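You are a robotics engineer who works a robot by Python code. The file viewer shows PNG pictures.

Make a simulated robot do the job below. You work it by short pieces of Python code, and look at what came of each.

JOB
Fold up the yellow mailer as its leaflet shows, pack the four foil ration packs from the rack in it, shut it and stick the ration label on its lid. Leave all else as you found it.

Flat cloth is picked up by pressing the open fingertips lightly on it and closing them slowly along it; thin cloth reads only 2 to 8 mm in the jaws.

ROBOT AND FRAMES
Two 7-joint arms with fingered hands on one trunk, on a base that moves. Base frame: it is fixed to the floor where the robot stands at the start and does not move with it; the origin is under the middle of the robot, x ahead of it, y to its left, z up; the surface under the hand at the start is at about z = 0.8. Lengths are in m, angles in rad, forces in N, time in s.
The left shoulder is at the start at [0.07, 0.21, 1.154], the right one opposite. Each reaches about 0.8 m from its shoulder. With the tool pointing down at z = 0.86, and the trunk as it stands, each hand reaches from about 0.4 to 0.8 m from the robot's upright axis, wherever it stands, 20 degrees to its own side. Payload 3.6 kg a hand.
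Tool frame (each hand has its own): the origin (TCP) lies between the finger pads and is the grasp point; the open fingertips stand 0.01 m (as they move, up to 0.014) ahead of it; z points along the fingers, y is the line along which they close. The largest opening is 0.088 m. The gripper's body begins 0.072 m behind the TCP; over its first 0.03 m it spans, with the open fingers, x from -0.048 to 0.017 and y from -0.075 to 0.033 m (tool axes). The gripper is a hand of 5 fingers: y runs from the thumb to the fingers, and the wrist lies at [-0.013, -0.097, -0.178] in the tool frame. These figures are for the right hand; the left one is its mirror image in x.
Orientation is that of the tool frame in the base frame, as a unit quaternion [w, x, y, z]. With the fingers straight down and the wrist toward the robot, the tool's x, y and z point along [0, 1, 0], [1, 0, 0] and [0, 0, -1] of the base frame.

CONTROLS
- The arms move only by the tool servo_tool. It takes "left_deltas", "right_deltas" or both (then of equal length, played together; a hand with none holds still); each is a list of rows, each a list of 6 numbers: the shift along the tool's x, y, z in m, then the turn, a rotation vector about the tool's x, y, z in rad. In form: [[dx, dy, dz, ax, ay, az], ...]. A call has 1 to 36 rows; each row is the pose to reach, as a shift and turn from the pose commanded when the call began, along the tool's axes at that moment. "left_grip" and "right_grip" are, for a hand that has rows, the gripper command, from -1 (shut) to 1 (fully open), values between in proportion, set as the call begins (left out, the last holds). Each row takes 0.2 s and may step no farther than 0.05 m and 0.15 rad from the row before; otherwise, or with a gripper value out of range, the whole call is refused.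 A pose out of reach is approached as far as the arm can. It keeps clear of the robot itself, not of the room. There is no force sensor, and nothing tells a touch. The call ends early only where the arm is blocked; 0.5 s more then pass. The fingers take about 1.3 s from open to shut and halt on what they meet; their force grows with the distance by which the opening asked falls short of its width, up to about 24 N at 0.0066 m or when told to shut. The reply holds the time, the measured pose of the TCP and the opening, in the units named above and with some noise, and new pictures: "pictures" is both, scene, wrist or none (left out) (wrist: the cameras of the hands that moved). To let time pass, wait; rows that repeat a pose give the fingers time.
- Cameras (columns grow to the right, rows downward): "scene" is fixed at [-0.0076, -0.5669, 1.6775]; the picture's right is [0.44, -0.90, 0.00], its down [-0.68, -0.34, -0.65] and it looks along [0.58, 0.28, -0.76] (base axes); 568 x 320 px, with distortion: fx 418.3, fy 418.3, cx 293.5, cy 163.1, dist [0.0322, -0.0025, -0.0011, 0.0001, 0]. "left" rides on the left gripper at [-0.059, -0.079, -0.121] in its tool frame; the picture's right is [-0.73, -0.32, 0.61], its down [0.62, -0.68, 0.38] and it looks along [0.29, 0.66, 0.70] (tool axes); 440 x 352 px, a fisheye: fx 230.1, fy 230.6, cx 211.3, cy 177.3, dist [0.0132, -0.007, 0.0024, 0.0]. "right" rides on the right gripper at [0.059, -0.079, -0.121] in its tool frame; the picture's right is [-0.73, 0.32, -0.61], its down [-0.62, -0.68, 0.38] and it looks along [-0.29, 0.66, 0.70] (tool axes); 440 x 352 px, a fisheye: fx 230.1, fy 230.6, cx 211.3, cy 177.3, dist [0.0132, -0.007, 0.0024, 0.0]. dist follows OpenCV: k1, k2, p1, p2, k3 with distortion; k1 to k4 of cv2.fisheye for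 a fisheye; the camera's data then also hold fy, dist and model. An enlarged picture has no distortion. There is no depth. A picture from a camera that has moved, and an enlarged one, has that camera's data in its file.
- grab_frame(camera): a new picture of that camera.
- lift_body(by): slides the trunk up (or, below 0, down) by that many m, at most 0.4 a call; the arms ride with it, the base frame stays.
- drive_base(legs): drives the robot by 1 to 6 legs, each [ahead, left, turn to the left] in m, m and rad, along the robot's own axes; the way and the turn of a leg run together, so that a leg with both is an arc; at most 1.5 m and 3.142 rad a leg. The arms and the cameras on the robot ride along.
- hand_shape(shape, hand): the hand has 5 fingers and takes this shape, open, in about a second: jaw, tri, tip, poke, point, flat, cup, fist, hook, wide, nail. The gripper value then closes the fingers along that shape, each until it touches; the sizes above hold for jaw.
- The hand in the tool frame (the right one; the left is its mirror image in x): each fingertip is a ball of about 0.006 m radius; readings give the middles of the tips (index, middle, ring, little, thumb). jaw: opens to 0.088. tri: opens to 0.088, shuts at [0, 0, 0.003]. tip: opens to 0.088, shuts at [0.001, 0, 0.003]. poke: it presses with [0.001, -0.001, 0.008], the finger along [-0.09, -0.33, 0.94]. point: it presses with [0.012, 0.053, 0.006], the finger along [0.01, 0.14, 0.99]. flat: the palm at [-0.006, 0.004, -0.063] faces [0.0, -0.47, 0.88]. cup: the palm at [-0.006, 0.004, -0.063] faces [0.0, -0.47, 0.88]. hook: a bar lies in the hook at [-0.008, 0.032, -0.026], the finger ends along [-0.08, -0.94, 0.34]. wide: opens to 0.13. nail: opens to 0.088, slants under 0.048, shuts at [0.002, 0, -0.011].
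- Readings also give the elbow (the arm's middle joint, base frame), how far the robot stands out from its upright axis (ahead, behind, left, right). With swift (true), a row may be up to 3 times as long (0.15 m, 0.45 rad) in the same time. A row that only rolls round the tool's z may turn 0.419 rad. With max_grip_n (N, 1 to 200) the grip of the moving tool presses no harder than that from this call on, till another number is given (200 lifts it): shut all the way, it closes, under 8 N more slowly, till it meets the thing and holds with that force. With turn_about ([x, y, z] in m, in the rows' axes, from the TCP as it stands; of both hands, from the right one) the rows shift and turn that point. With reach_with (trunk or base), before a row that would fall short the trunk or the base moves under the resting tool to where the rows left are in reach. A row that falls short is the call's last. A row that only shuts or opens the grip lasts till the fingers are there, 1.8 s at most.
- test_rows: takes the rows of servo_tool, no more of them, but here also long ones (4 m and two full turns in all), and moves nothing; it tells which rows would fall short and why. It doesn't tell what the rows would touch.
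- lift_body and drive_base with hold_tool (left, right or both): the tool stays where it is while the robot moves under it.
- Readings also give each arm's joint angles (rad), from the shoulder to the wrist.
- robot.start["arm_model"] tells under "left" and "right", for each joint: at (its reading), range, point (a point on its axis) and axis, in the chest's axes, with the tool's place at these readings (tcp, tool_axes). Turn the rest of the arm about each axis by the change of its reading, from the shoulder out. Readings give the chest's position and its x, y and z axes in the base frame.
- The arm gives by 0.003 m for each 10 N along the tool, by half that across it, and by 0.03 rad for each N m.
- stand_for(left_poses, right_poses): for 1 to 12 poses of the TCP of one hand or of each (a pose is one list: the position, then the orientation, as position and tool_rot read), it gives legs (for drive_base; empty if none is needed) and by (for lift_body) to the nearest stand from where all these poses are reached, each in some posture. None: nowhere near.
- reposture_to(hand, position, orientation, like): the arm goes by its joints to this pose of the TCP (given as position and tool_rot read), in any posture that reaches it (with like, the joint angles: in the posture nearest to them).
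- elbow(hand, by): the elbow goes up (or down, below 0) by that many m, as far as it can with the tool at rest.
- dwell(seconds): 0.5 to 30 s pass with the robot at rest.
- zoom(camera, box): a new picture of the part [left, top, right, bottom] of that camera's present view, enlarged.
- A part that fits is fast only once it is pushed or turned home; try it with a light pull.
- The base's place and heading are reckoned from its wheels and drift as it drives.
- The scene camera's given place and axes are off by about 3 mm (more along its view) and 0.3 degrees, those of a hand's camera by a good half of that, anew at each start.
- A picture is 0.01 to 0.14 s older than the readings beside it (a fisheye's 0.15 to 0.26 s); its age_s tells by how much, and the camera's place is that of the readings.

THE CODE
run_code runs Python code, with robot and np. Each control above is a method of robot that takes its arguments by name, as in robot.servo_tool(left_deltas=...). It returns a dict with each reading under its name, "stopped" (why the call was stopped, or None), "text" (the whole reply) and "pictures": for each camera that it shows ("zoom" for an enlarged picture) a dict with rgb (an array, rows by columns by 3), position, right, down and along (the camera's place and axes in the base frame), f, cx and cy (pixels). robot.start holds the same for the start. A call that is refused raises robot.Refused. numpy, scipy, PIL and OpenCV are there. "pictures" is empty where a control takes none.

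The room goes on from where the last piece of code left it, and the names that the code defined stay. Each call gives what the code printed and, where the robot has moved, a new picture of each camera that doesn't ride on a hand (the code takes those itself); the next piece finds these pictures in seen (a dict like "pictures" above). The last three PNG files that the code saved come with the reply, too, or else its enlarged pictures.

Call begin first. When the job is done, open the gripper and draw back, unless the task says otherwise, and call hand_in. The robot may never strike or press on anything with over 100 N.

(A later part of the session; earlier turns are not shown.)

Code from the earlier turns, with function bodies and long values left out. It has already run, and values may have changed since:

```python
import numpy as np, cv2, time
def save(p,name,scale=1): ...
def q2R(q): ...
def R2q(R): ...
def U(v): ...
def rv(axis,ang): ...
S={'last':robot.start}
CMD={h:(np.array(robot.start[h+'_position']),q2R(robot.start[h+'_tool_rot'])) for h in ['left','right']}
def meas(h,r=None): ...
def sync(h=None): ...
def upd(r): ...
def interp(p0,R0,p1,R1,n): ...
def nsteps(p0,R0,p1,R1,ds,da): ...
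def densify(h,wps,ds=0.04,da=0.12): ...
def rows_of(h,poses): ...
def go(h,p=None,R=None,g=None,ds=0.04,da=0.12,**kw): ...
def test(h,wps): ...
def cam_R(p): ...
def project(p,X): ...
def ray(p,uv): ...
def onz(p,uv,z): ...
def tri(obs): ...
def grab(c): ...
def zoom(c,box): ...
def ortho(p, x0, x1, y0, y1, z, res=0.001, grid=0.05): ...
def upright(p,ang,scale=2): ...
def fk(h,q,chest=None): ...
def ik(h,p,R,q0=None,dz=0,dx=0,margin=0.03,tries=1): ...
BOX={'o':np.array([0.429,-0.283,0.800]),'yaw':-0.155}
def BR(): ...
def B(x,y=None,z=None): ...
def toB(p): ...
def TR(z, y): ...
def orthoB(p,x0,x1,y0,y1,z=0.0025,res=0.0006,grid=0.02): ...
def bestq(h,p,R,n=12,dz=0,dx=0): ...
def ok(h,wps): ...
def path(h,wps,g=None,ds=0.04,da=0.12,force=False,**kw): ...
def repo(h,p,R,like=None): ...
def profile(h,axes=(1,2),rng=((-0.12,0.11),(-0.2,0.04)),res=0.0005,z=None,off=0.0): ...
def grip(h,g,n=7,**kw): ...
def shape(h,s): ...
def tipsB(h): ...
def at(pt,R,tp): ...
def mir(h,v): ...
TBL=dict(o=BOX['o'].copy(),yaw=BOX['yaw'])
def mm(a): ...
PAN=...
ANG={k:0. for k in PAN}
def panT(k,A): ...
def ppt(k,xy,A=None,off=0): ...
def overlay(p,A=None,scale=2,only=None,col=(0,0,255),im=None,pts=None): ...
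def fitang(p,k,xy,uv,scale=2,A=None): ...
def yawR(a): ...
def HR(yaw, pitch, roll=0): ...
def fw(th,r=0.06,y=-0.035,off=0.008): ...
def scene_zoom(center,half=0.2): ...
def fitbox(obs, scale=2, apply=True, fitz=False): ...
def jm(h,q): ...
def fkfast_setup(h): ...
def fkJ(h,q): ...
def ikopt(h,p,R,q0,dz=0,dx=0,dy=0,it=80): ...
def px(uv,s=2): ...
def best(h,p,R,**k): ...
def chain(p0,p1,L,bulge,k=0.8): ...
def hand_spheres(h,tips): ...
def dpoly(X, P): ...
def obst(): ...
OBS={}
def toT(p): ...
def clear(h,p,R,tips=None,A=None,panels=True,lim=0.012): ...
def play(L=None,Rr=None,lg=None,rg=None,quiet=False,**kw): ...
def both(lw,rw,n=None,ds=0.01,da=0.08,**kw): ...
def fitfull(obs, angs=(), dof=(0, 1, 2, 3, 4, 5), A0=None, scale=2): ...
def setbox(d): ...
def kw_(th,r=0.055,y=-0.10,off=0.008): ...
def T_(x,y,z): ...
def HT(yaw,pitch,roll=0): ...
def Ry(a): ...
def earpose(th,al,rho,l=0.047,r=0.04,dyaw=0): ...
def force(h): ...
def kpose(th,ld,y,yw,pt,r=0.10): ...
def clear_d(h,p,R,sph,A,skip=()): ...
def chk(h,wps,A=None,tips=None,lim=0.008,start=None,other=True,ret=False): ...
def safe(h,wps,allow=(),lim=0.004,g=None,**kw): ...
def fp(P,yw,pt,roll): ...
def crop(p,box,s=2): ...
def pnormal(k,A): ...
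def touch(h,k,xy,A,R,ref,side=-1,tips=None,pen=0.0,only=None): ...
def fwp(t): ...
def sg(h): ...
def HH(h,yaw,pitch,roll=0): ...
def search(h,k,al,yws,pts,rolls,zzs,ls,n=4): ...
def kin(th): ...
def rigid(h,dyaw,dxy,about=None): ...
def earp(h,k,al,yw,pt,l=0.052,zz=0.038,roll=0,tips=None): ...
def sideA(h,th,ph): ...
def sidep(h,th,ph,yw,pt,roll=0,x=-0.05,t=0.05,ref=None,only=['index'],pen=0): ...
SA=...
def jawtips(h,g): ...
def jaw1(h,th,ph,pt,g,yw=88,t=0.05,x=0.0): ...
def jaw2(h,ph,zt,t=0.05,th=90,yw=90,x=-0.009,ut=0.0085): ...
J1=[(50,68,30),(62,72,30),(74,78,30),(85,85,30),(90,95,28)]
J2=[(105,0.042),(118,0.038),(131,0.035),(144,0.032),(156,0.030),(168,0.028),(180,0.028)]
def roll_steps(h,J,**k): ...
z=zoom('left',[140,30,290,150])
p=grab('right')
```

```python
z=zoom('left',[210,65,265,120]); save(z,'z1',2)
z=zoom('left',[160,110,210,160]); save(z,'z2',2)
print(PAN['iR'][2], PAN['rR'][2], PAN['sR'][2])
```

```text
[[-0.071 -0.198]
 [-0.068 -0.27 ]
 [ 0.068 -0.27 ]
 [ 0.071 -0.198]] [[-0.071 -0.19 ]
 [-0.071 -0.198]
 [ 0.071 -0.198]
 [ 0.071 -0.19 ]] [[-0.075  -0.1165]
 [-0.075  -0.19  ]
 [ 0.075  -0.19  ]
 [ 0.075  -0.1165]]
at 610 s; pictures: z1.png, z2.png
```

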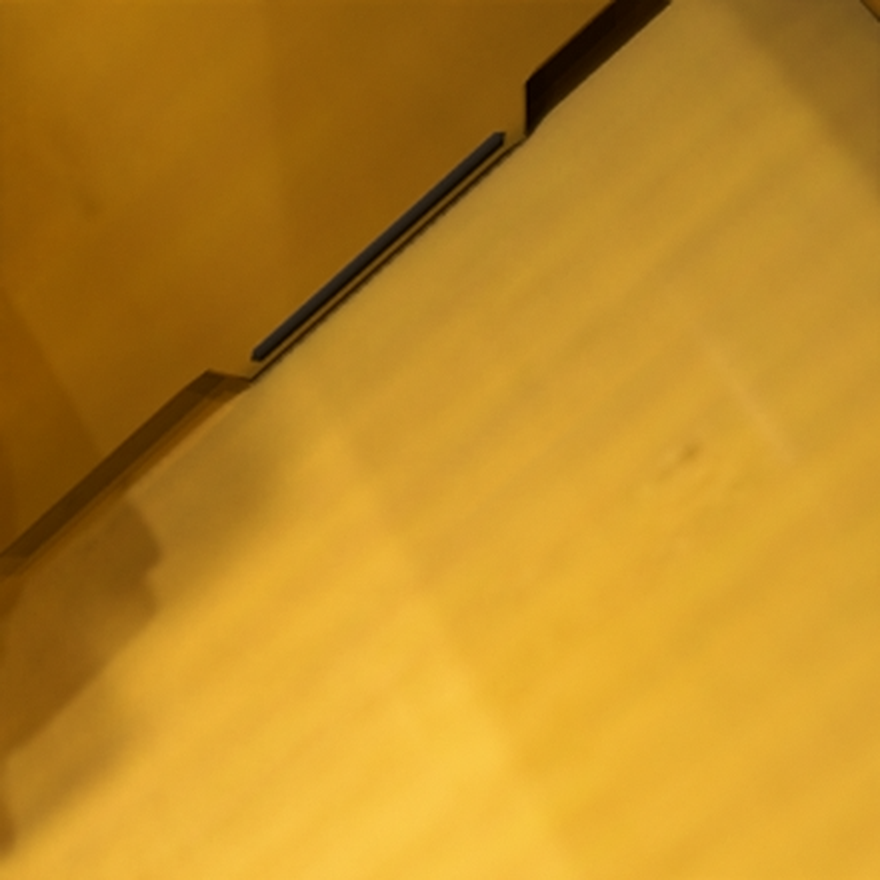

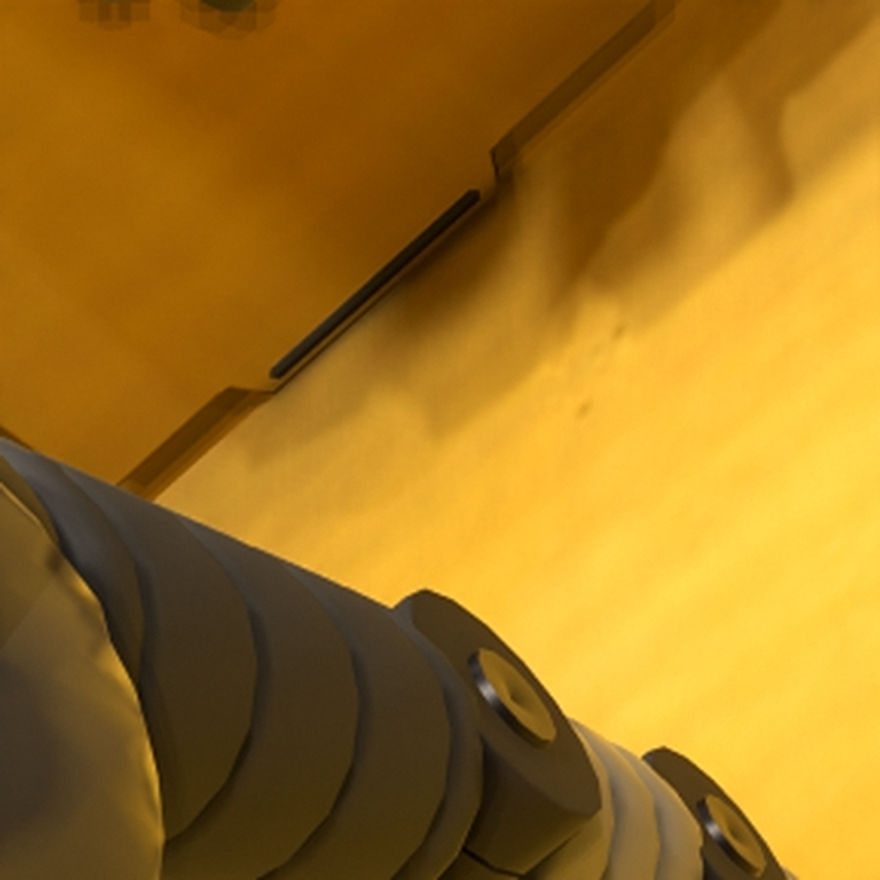

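```python
z1=zoom('left',[210,65,265,120]); z2=zoom('left',[160,110,210,160])
for z,pts in [(z1,[(250,381),(528,137),(208,371),(527,82)]),(z2,[(275,391),(496,176),(230,387),(493,151)])]:
    for u in pts:
        print(u,[ (toB(onz(z,px(u),B(0,0,zz)[2]))*1000).round(1) for zz in (0.003,0.006)])
p=grab('left'); save(overlay(p,{'F':89,'K':88,'sR':90,'rR':90,'iR':90},scale=3),'ov')
print(tipsB('right'))
```

```text
(250, 381) [array([[ -27.6, -100.3,    3. ]]), array([[-28.2, -95.2,   6. ]])]
(528, 137) [array([[-53. , -99.9,   3. ]]), array([[-53. , -94.9,   6. ]])]
(208, 371) [array([[ -25. , -105.4,    3. ]]), array([[ -25.8, -100.2,    6. ]])]
(527, 82) [array([[ -55. , -105.7,    3. ]]), array([[ -55. , -100.5,    6. ]])]
(275, 391) [array([[ 51.3, -99.9,   3. ]]), array([[ 48.8, -94.9,   6. ]])]
(496, 176) [array([[  26.2, -101.9,    3. ]]), array([[ 24.3, -96.8,   6. ]])]
(230, 387) [array([[  55.9, -105. ,    3. ]]), array([[ 53.3, -99.8,   6. ]])]
(493, 151) [array([[  26., -105.,    3.]]), array([[ 24. , -99.8,   6. ]])]
[[-0.0134 -0.1008  0.0265]
 [ 0.0005 -0.0993  0.028 ]
 [ 0.0141 -0.0993  0.0297]
 [ 0.0266 -0.101   0.0394]
 [-0.0082 -0.1252  0.0277]]
at 610 s; pictures: ov.png
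```

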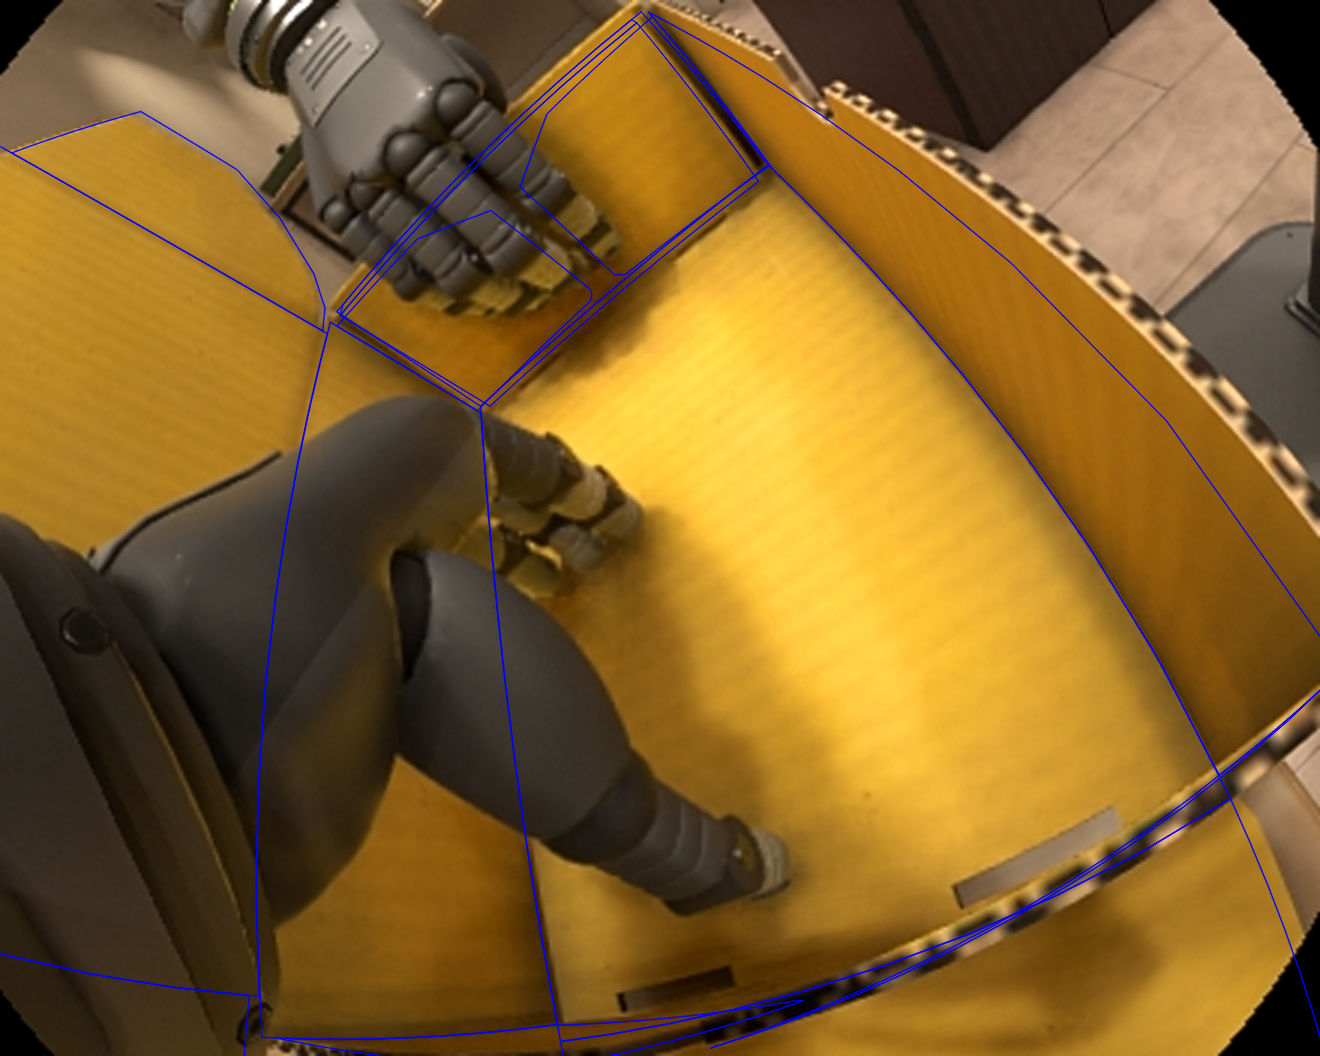

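```python
z=zoom('left',[305,255,385,315]); save(z,'z1',2)
print(z['rgb'].shape)
p=grab('left')
for u in [(954,886),(1113,808),(961,908),(1122,830),(618,994),(730,968),(622,1012),(733,986)]:
    print(u,[ (toB(onz(p,px(u,3),B(0,0,zz)[2]))[0]*1000).round(1) for zz in (0.001,0.003)])
```

```text
(440, 440, 3)
(954, 886) [array([-25.2, 107.3,   1. ]), array([-25.7, 107.4,   3. ])]
(1113, 808) [array([-56.2, 107.4,   1. ]), array([-56.2, 107.5,   3. ])]
(961, 908) [array([-25.1, 111.6,   1. ]), array([-25.6, 111.6,   3. ])]
(1122, 830) [array([-56.1, 111.6,   1. ]), array([-56.1, 111.6,   3. ])]
(618, 994) [array([ 54.6, 107.4,   1. ]), array([ 52.9, 107.5,   3. ])]
(730, 968) [array([ 23.9, 107.7,   1. ]), array([ 22.6, 107.8,   3. ])]
(622, 1012) [array([ 54.6, 111.8,   1. ]), array([ 52.8, 111.9,   3. ])]
(733, 986) [array([ 24.2, 111.7,   1. ]), array([ 23. , 111.7,   3. ])]
at 610 s; pictures: z1.png
```

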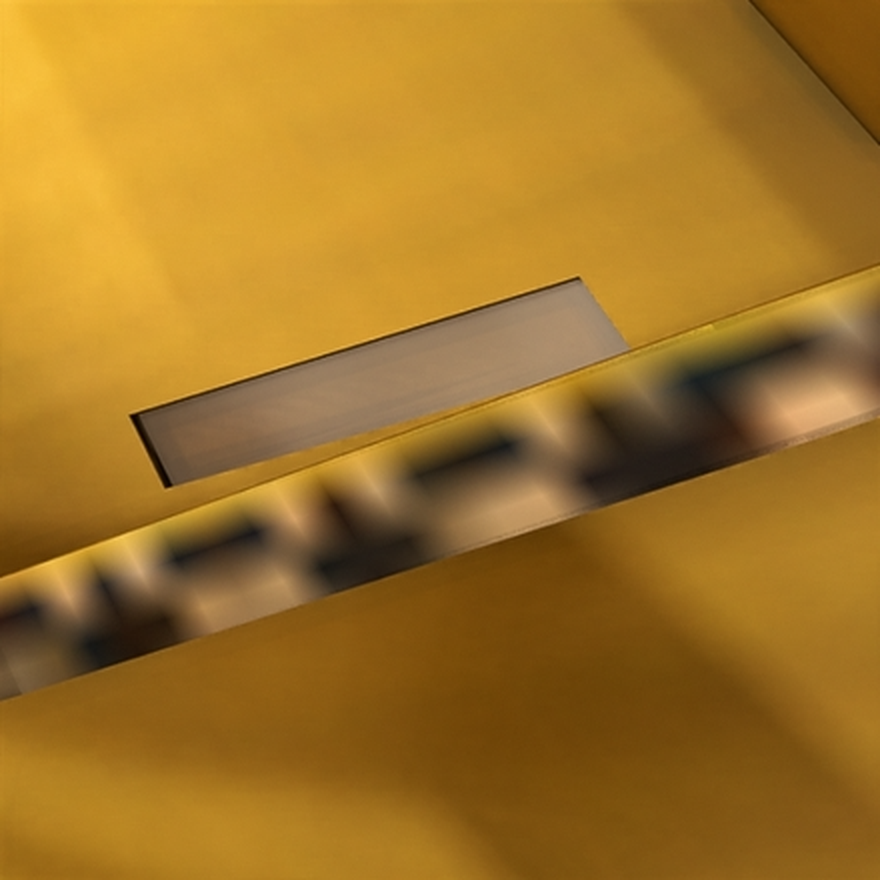

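```python
grip('right',-0.5,n=4,quiet=True); print(S['last']['right_opening'],tipsB('right')[[1,4]].ravel())
path('right',[(B(-0.005,-0.111,0.018),HR(90,0))],ds=0.004,quiet=True); force('right')
grip('right',-1,n=8,quiet=True,max_grip_n=200); print(S['last']['right_opening'],tipsB('right')[[1,4]].ravel()); force('right')
z=zoom('left',[210,65,265,120]); save(z,'z1')
z=zoom('left',[140,30,290,150]); save(z,'z2',2)
```

```text
0.0221 [-0.0007 -0.0999  0.0277 -0.0082 -0.1281  0.0283]
right err(box) [ 1.4 -2.2 -0.6] rot [0.006 0.003 0.003]
0.0109 [ 0.004  -0.1083  0.0156 -0.0054 -0.1258  0.0156]
right err(box) [-0.1 -6.2 -1.6] rot [0.004 0.003 0.003]
at 615 s; pictures: scene, z1.png, z2.png
```

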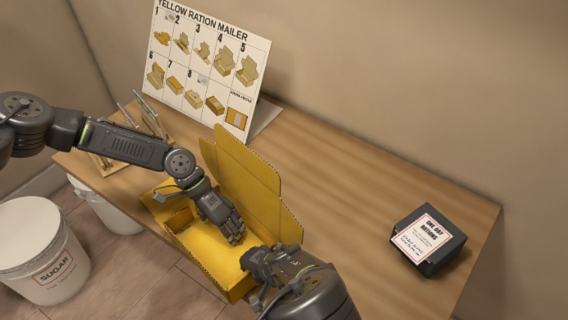

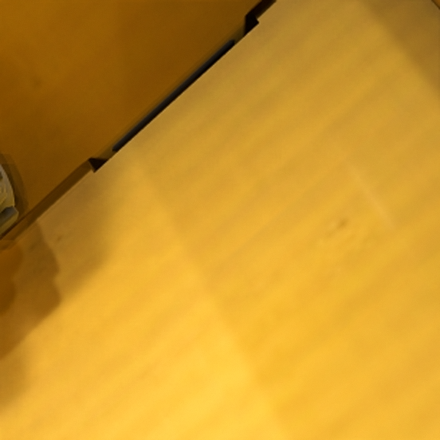

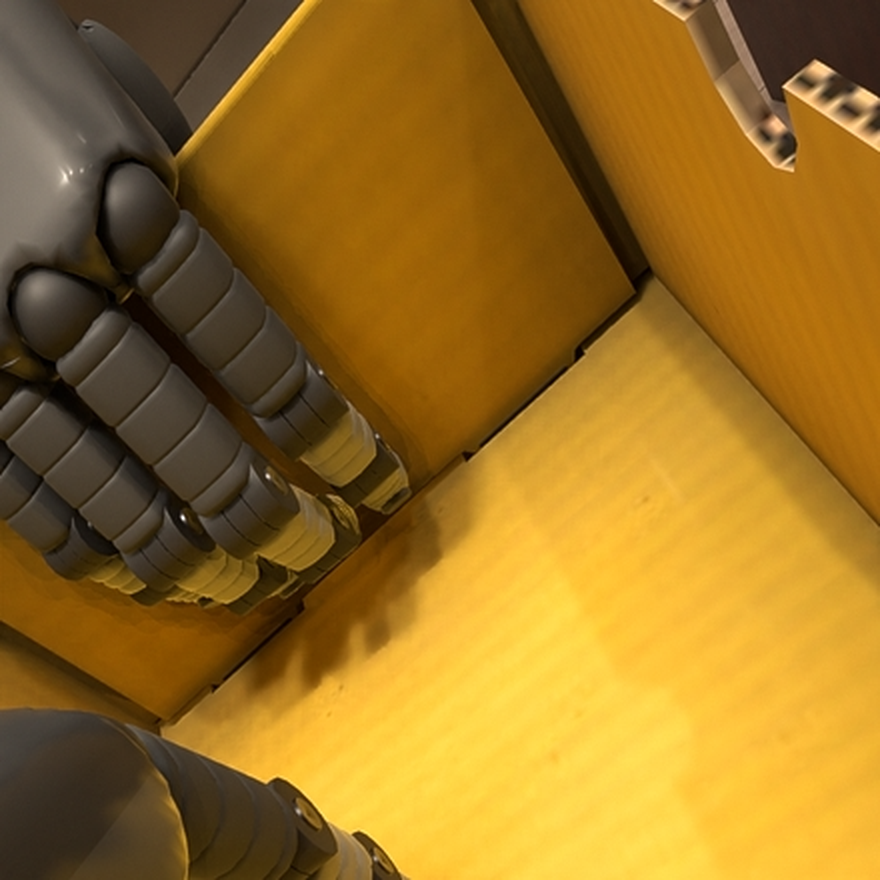

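```python
path('right',[(B(-0.005,-0.115,0.018),HR(90,0))],ds=0.004,quiet=True)
grip('right',-0.2,n=6,quiet=True,max_grip_n=20); print(S['last']['right_opening'],tipsB('right')[[1,4]].ravel()); force('right')
ANG.update({'F':89,'K':88,'sR':90,'rR':90,'iR':90,'eFR':90,'eKR':90})
w=[(B(-0.005,-0.113,0.06),HR(90,0)),(B(-0.02,-0.113,0.11),HR(90,0))]
chk('right',w)
path('right',w,ds=0.012,quiet=True); force('right')
robot.dwell(seconds=1)
z=zoom('left',[140,30,290,150]); save(z,'z2',2)
save(overlay(grab('right')),'right')
```

```text
0.034 [ 0.0048 -0.0939  0.015  -0.0044 -0.142   0.0147]
right err(box) [ 1.  -1.7 -0.1] rot [0.004 0.003 0.001]
chk right clear
right err(box) [-0.5 -3.3  0.3] rot [0.006 0.003 0.001]
at 621 s; pictures: scene, z2.png, right.png
```

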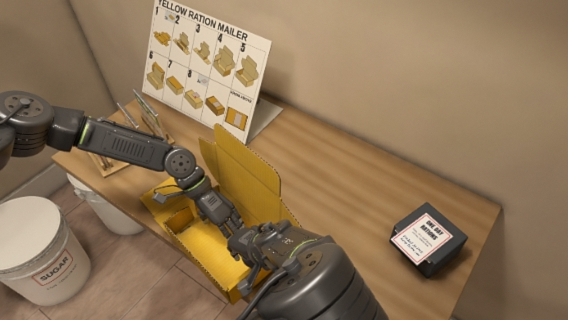

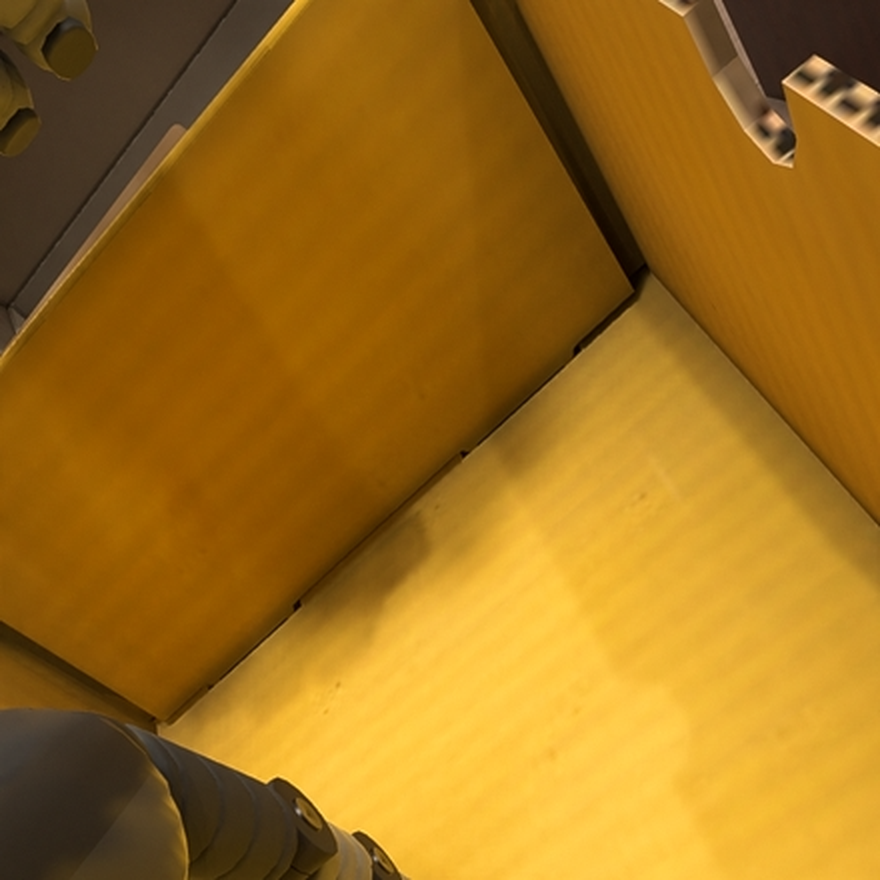

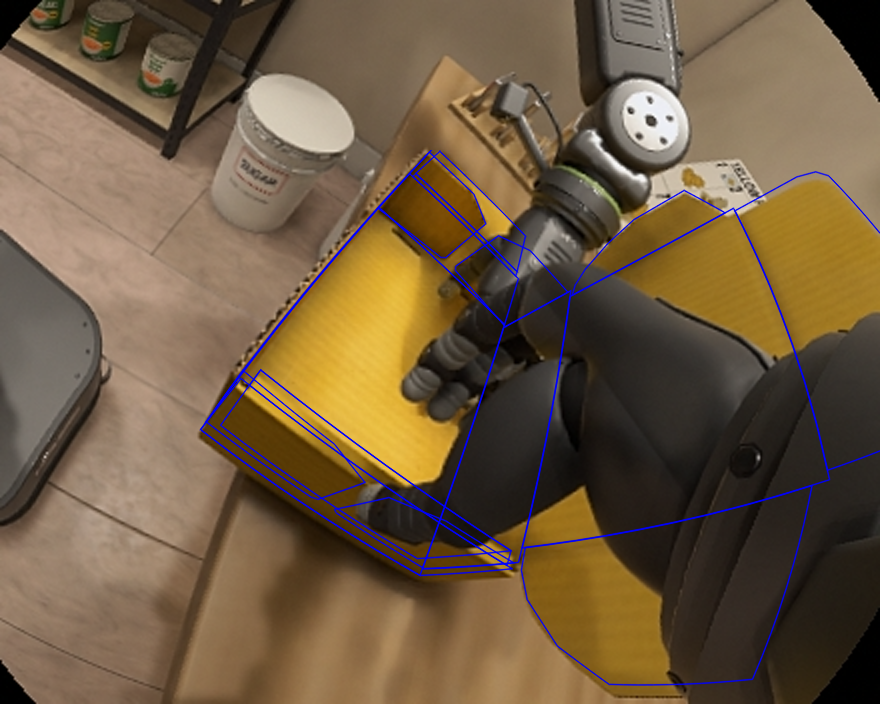

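```python
r=S['last']; print({k:r[k] for k in r if 'chest' in k or 'base' in k})
print('BOX',BOX,'TBL',TBL, toT(BOX['o']), np.degrees(BOX['yaw']-TBL['yaw']))
print(OBS)
print(r['right_joint angles'],r['left_joint angles'])
```

```text
{'chest position': [-0.1408, -0.1513, 1.2346], 'chest axes': [[0.9677, -0.2519, 0.0017], [0.2519, 0.9677, -0.0004], [-0.0015, 0.0008, 1.0]]}
BOX {'o': array([ 0.3539, -0.2006,  0.8   ]), 'yaw': np.float64(-0.3304584480188684)} TBL {'o': array([ 0.4245, -0.2793,  0.8   ]), 'yaw': -0.155} [-0.082   0.0668  0.    ] -10.053028551396702
{'rice': array([[0.5609, 0.1174, 0.916 ],
       [0.6163, 0.2406, 0.916 ],
       [0.6163, 0.2406, 0.8   ],
       [0.5609, 0.1174, 0.8   ]]), 'oats': array([[0.513 , 0.148 , 0.902 ],
       [0.5637, 0.2571, 0.902 ],
       [0.5637, 0.2571, 0.8   ],
       [0.513 , 0.148 , 0.8   ]]), 'cocoa': array([[0.467 , 0.1788, 0.885 ],
       [0.5127, 0.2749, 0.885 ],
       [0.5127, 0.2749, 0.8   ],
       [0.467 , 0.1788, 0.8   ]]), 'bar': array([[0.4173, 0.2012, 0.868 ],
       [0.4632, 0.2964, 0.868 ],
       [0.4632, 0.2964, 0.8   ],
       [0.4173, 0.2012, 0.8   ]]), 'leaflet': array([[ 0.6505, -0.0833,  0.8   ],
       [ 0.7155,  0.3337,  0.8   ],
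       [ 0.7955,  0.3237,  1.08  ],
       [ 0.7305, -0.0963,  1.08  ]])}
[1.899, 0.321, -2.564, 1.737, 0.019, 0.241, 1.541] [1.253, 0.63, -1.895, 1.328, 2.176, -0.623, -1.269]
at 621 s; pictures: none, as the robot has not moved
```

```python
RL=CMD['left'][1]
w=[(B(0.013,0.04,0.02),RL),(B(0.0,0.04,0.06),RL),(B(-0.02,0.05,0.125),RL)]
chk('left',w[1:],start=w[0])
path('left',w,ds=0.015,quiet=True); force('left')
sync('left'); sync('right')
def boxpose(cT,yawT): return {'o':T_(cT[0],cT[1],0),'yaw':TBL['yaw']+np.radians(yawT)}
def relpose(bp,pB,RB):
    Rz=rv([0,0,1],bp['yaw']); return bp['o']+Rz@np.array(pB,float), Rz@RB
pB=[-0.005,-0.113,0.04]; RB=BR().T@HR(88,0)
tgt=boxpose((-0.082,0.012),10)
w=[(B(*pB),HR(88,0)),relpose(tgt,pB,RB)]
print(test('right',w)); print(best('right',*w[1]))
print(toB(meas('left')[0]))
```

```text
chk left clear
left err(box) [ 0.   2.5 -2.1] rot [-0.003 -0.003  0.005]
every row is in reach
right fingertips at the last pose, as now bent (base frame): [[0.337, -0.345, 0.839], [0.35, -0.345, 0.839], [0.364, -0.344, 0.841], [0.377, -0.342, 0.852], [0.34, -0.393, 0.839]]
(array([ 1.2837,  0.5   , -1.8048,  1.1705, -0.9469,  0.9366,  1.6699]), np.float64(3.764949453935611e-16), np.float64(0.47714756751038956), array([-0.1184, -0.4177,  0.3443]))
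[-0.02    0.0525  0.1229]
at 624 s; pictures: scene
```

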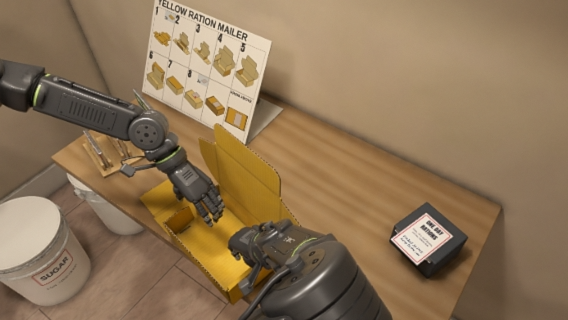

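```python
safe('left',[(B(-0.03,0.06,0.15),RL),(B(-0.11,0.14,0.17),HR(-60,10))],ds=0.02,quiet=True)
safe('right',[(B(-0.005,-0.113,0.10),HR(90,0)),(B(-0.005,-0.113,0.04),HR(90,0))],ds=0.012,quiet=True,lim=0.002)
grip('right',-1,n=6,quiet=True,max_grip_n=20); print(S['last']['right_opening'],tipsB('right')[[0,1,2,4]]); force('right')
pB=toB(CMD['right'][0]); RB=BR().T@CMD['right'][1]
w=[]
for s in np.linspace(0,1,5)[1:]:
    bp=boxpose((-0.082+0.002*s,0.0668+(0.012-0.0668)*s),-10+20*s); w.append(relpose(bp,pB+[0,0,0.002],RB))
path('right',w,ds=0.006,da=0.03,quiet=True); force('right')
BOX.update(bp)
pr=grab('right'); pl=grab('left')
save(overlay(pr),'right'); save(overlay(pl),'left')
```

```text
chk left clear
chk right clear
0.0015 [[-0.014  -0.1096  0.0386]
 [ 0.0015 -0.1096  0.0397]
 [ 0.0155 -0.111   0.0429]
 [-0.0087 -0.1244  0.0401]]
right err(box) [-2.6 -1.4  2.8] rot [-0.004  0.001  0.001]
right err(box) [-0.6 -1.4  0.9] rot [-0.001 -0.004 -0.006]
at 635 s; pictures: scene, right.png, left.png
```

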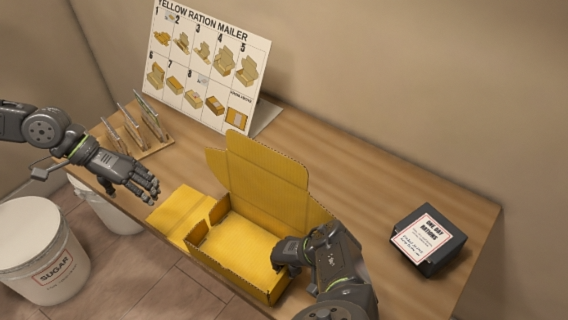

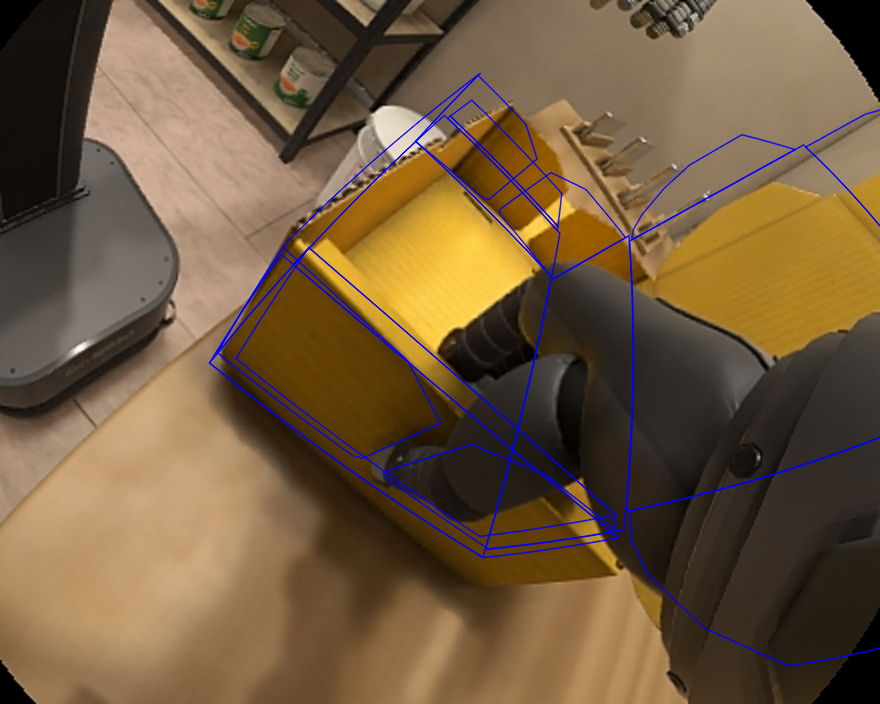

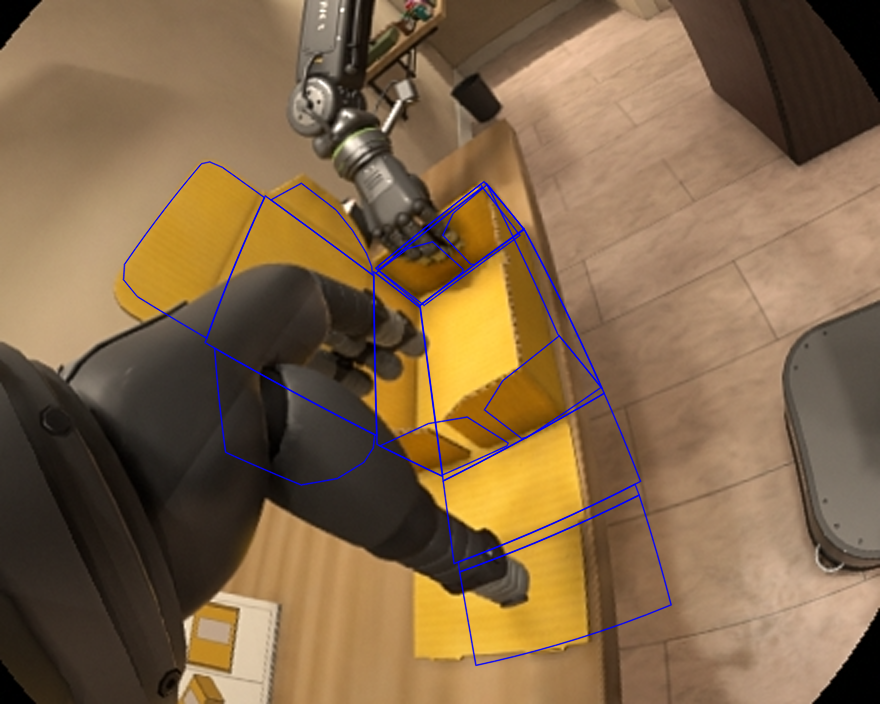

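```python
z=zoom('left',[180,85,270,165]); save(z,'z1',2)
z=zoom('right',[100,100,260,260]); save(z,'z2',2)
print(S['last']['right_opening'],tipsB('right'))
```

```text
0.0011 [[-0.0117 -0.1077  0.0383]
 [ 0.0046 -0.1096  0.0404]
 [ 0.0178 -0.1108  0.0445]
 [ 0.0296 -0.1117  0.0534]
 [-0.007  -0.1247  0.0409]]
at 635 s; pictures: z1.png, z2.png
```

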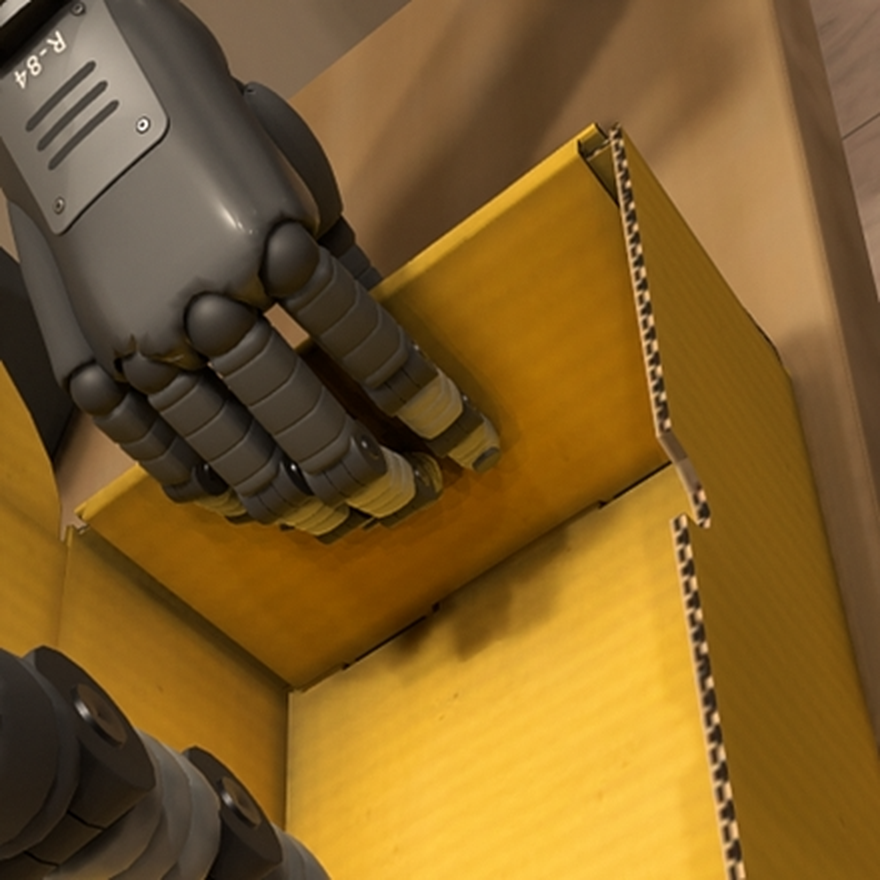

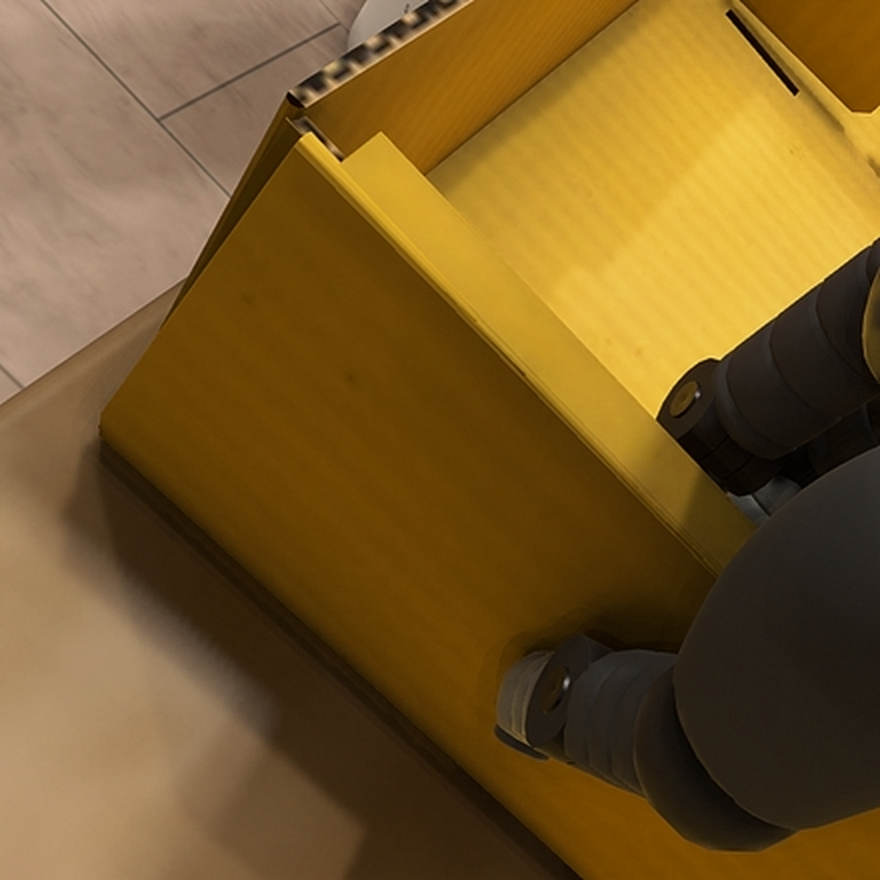

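```python
print(PAN['F'][2],PAN['tuck'][2],PAN['lid'][2],PAN['dL'][2],sep='\n')
obs=[(pl,'iL',(-68,270),(588,641)),(pl,'iL',(68,270),(414,657)),(pl,'base',(-75,116.5),(567,419)),(pr,'base',(-75,-116.5),(217,352)),(pr,'base',(75,-116.5),(481,586)),(pl,'base',(75,-108),(416,297))]
d,a=fitfull(obs,dof=(0,1,5))
B0=dict(BOX); setbox(d); print(toT(BOX['o']),np.degrees(BOX['yaw']-TBL['yaw']))
save(overlay(pr),'right'); save(overlay(pl),'left')
```

```text
[[-0.075 -0.112]
 [-0.148 -0.112]
 [-0.148  0.112]
 [-0.075  0.112]]
[[ 0.293 -0.1  ]
 [ 0.344 -0.1  ]
 [ 0.357 -0.094]
 [ 0.362 -0.082]
 [ 0.362  0.082]
 [ 0.357  0.094]
 [ 0.344  0.1  ]
 [ 0.293  0.1  ]]
[[ 0.149 -0.104]
 [ 0.293 -0.104]
 [ 0.293  0.104]
 [ 0.149  0.104]]
[[0.151 0.104]
 [0.153 0.117]
 [0.162 0.133]
 [0.185 0.155]
 [0.212 0.17 ]
 [0.263 0.17 ]
 [0.286 0.104]]
mm [16.4 -5.1  0. ] deg [ 0.   0.  -7.8] {} res [-1. -4.  1. -2. -1. -0.  4.  1. -5. -2.  2.  5.]
[-0.063   0.0098  0.    ] 2.235485088836916
at 635 s; pictures: right.png, left.png
```

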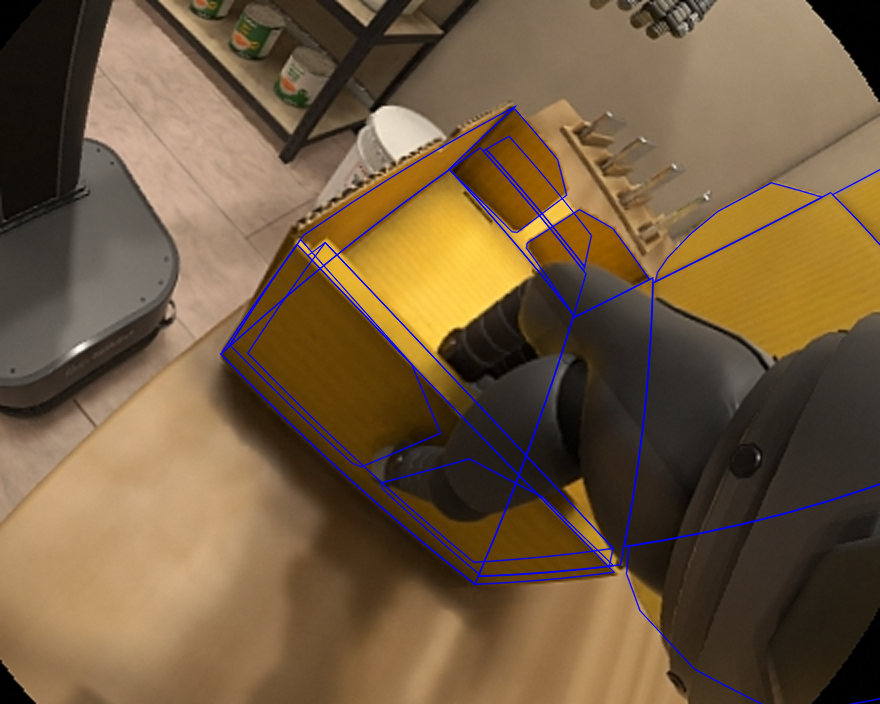

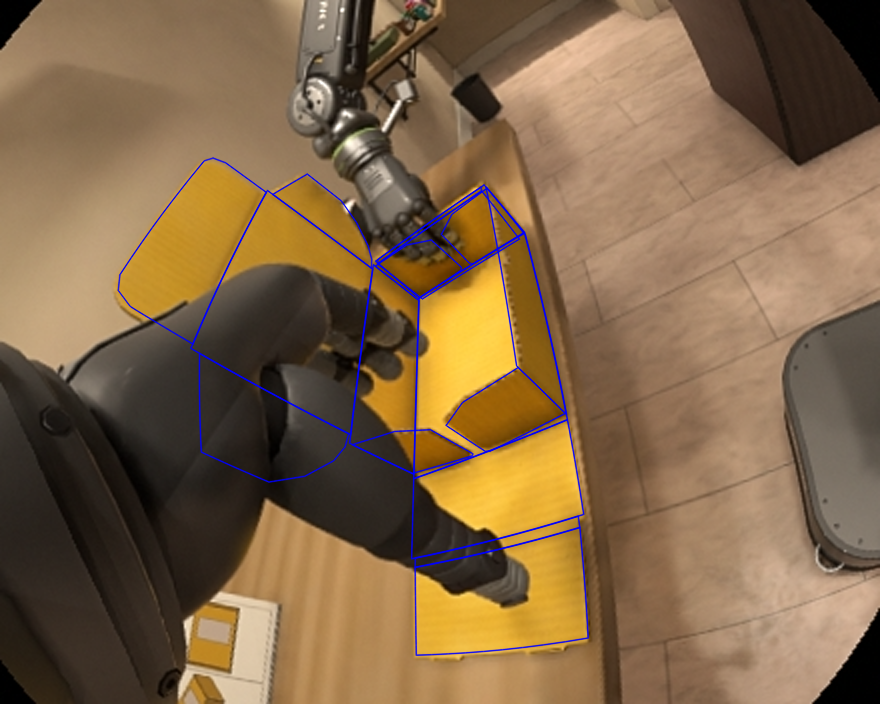

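```python
p0,R0=CMD['right']
path('right',[(p0,rv([0,0,1],np.radians(9))@R0)],ds=0.006,da=0.025,quiet=True); force('right')
Rz=rv([0,0,1],np.radians(9)); o=p0+Rz@(BOX['o']-p0); o[2]=0.8; BOX['o']=o; BOX['yaw']+=np.radians(9)
pr=grab('right'); pl=grab('left')
save(overlay(pr),'right'); save(overlay(pl),'left'); print(S['last']['right_opening'])
```

```text
right err(box) [-1.8 -1.1  2.1] rot [ 0.  0. -0.]
0.0012
at 637 s; pictures: scene, right.png, left.png
```

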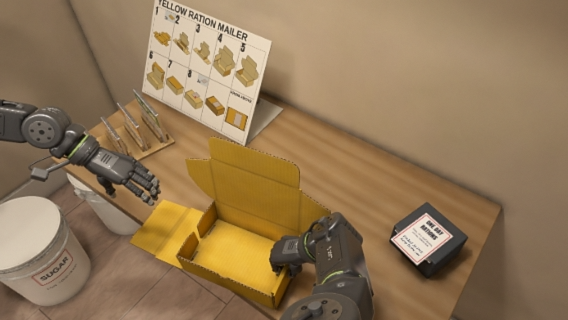

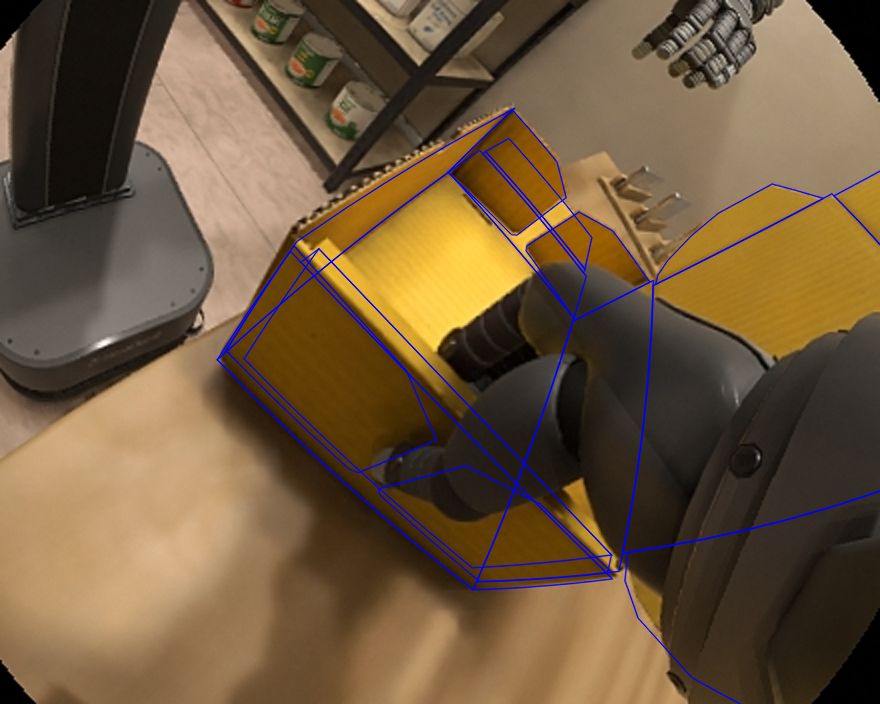

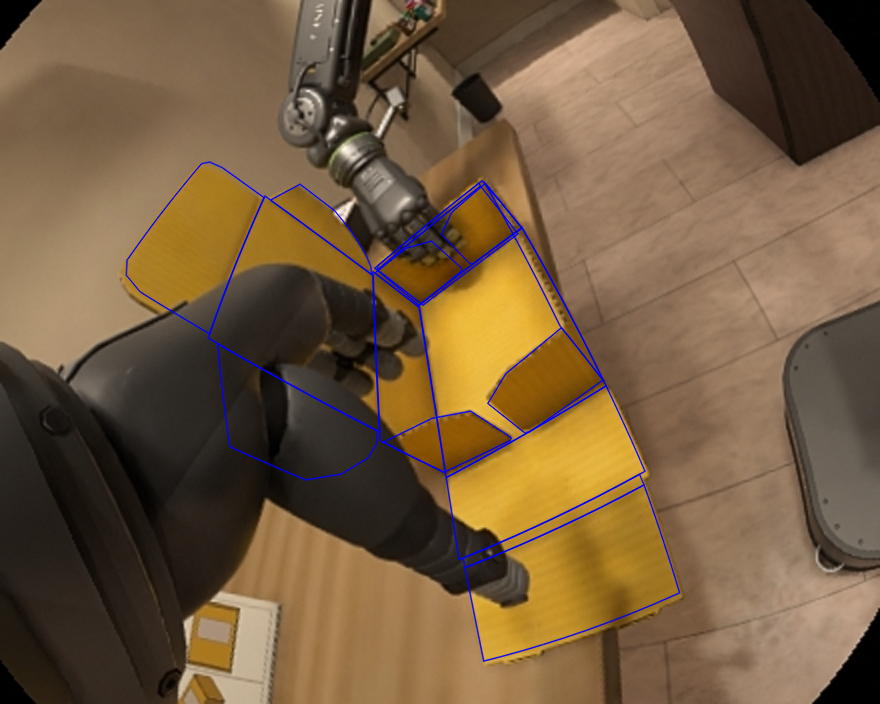

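```python
print(toT(BOX['o']),np.degrees(BOX['yaw']-TBL['yaw']))
p0,R0=CMD['right']
path('right',[(p0-[0,0,0.002],R0)],quiet=True)
grip('right',-0.2,n=6,quiet=True); 
pb=toB(p0)
safe('right',[(B(pb[0],pb[1],0.11),R0),(B(-0.03,-0.12,0.15),HR(80,0))],ds=0.012,quiet=True,lim=0.001)
r=S['last']; c=np.array(r['chest position']); ax=np.array(r['chest axes'])
print('chest in B',toB(c),'heading rel box',np.degrees(np.arctan2(ax[0][1],ax[0][0])-BOX['yaw']))
print([k for k in r.keys()])
print(r['text'])
```

```text
[-0.0802  0.0088  0.    ] 11.235485088836917
chk right clear
chest in B [-0.4777  0.1268  0.4311] heading rel box -16.94538105369031
['stopped', 'text', 'time', 'left_position', 'left_tool_rot', 'left_opening', 'left_shape', 'left_fingertips', 'left_joint angles', 'left_elbow', 'right_position', 'right_tool_rot', 'right_opening', 'right_shape', 'right_fingertips', 'right_joint angles', 'right_elbow', "right joints allow a turn about the tool's z of", 'trunk travel left (down, up)', 'robot x, y, heading', 'stands out', 'chest position', 'chest axes', 'pictures']
time: 642.2
left_position: [0.2956, -0.0365, 0.9722]
left_tool_rot: [0.087, 0.992, 0.094, 0.008]
left_opening: 0.0839
left_shape: wide
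left_fingertips: [[-0.0048, 0.0489, 0.0025], [0.0101, 0.0486, 0.0035], [0.0222, 0.0487, 0.0003], [0.0362, 0.0467, -0.0149], [0.0002, -0.0494, 0.0021]]
left_joint angles: [1.756, 1.464, -2.128, 2.213, 1.873, -0.532, -0.702]
left_elbow: [0.1145, 0.3128, 1.2256]
right_position: [0.3191, -0.3794, 0.9549]
right_tool_rot: [0.001, 0.068, 0.998, -0.001]
right_opening: 0.0335
right_shape: jaw
right_fingertips: [[0.005, 0.0243, 0.0022], [-0.0095, 0.0244, 0.0036], [-0.0233, 0.0246, 0.0001], [-0.0362, 0.0267, -0.0101], [0.0, -0.0246, 0.0028]]
right_joint angles: [1.808, 0.618, -2.25, 1.581, -0.606, 0.728, 1.796]
right_elbow: [0.0853, -0.5935, 1.2759]
right joints allow a turn about the tool's z of: [0.524, -1.047]
trunk travel left (down, up): [-0.77, 0.17]
robot x, y, heading: [-0.1358, -0.1506, -0.254]
stands out: [0.576, 0.267, 0.582, 0.447]
chest position: [-0.1359, -0.1511, 1.2311]
chest axes: [[0.9677, -0.2519, -0.0025], [0.2519, 0.9677, -0.0007], [0.0026, 0.0, 1.0]]
at 642 s; pictures: scene
```

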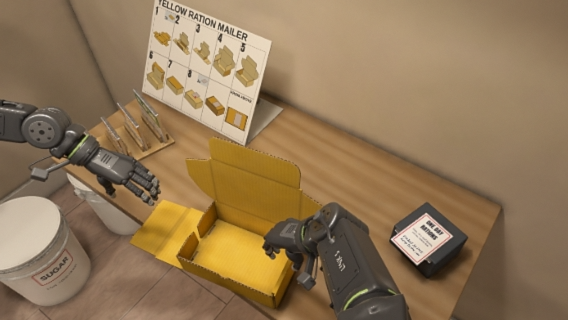

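```python
safe('right',[(B(-0.08,-0.13,0.16),HR(72,0))],ds=0.02,quiet=True)
r=upd(robot.drive_base(legs=[[0,0,np.radians(12.5)]])); print(r['stopped'],r['robot x, y, heading']); sync()
c=np.array(r['chest position']); ax=np.array(r['chest axes'])
print('chest in B',toB(c),'heading rel box',np.degrees(np.arctan2(ax[0][1],ax[0][0])-BOX['yaw']))
print(toB(meas('left')[0]),toB(meas('right')[0]))
pr=grab('right'); pl=grab('left')
save(overlay(pr),'right'); save(overlay(pl),'left')
```

```text
chk right clear
None [-0.1412, -0.1536, -0.033]
chest in B [-0.4774  0.1242  0.4333] heading rel box -4.251574747059608
[-0.074   0.3164  0.1737] [-0.0351 -0.0362  0.1634]
at 645 s; pictures: scene, right.png, left.png
```

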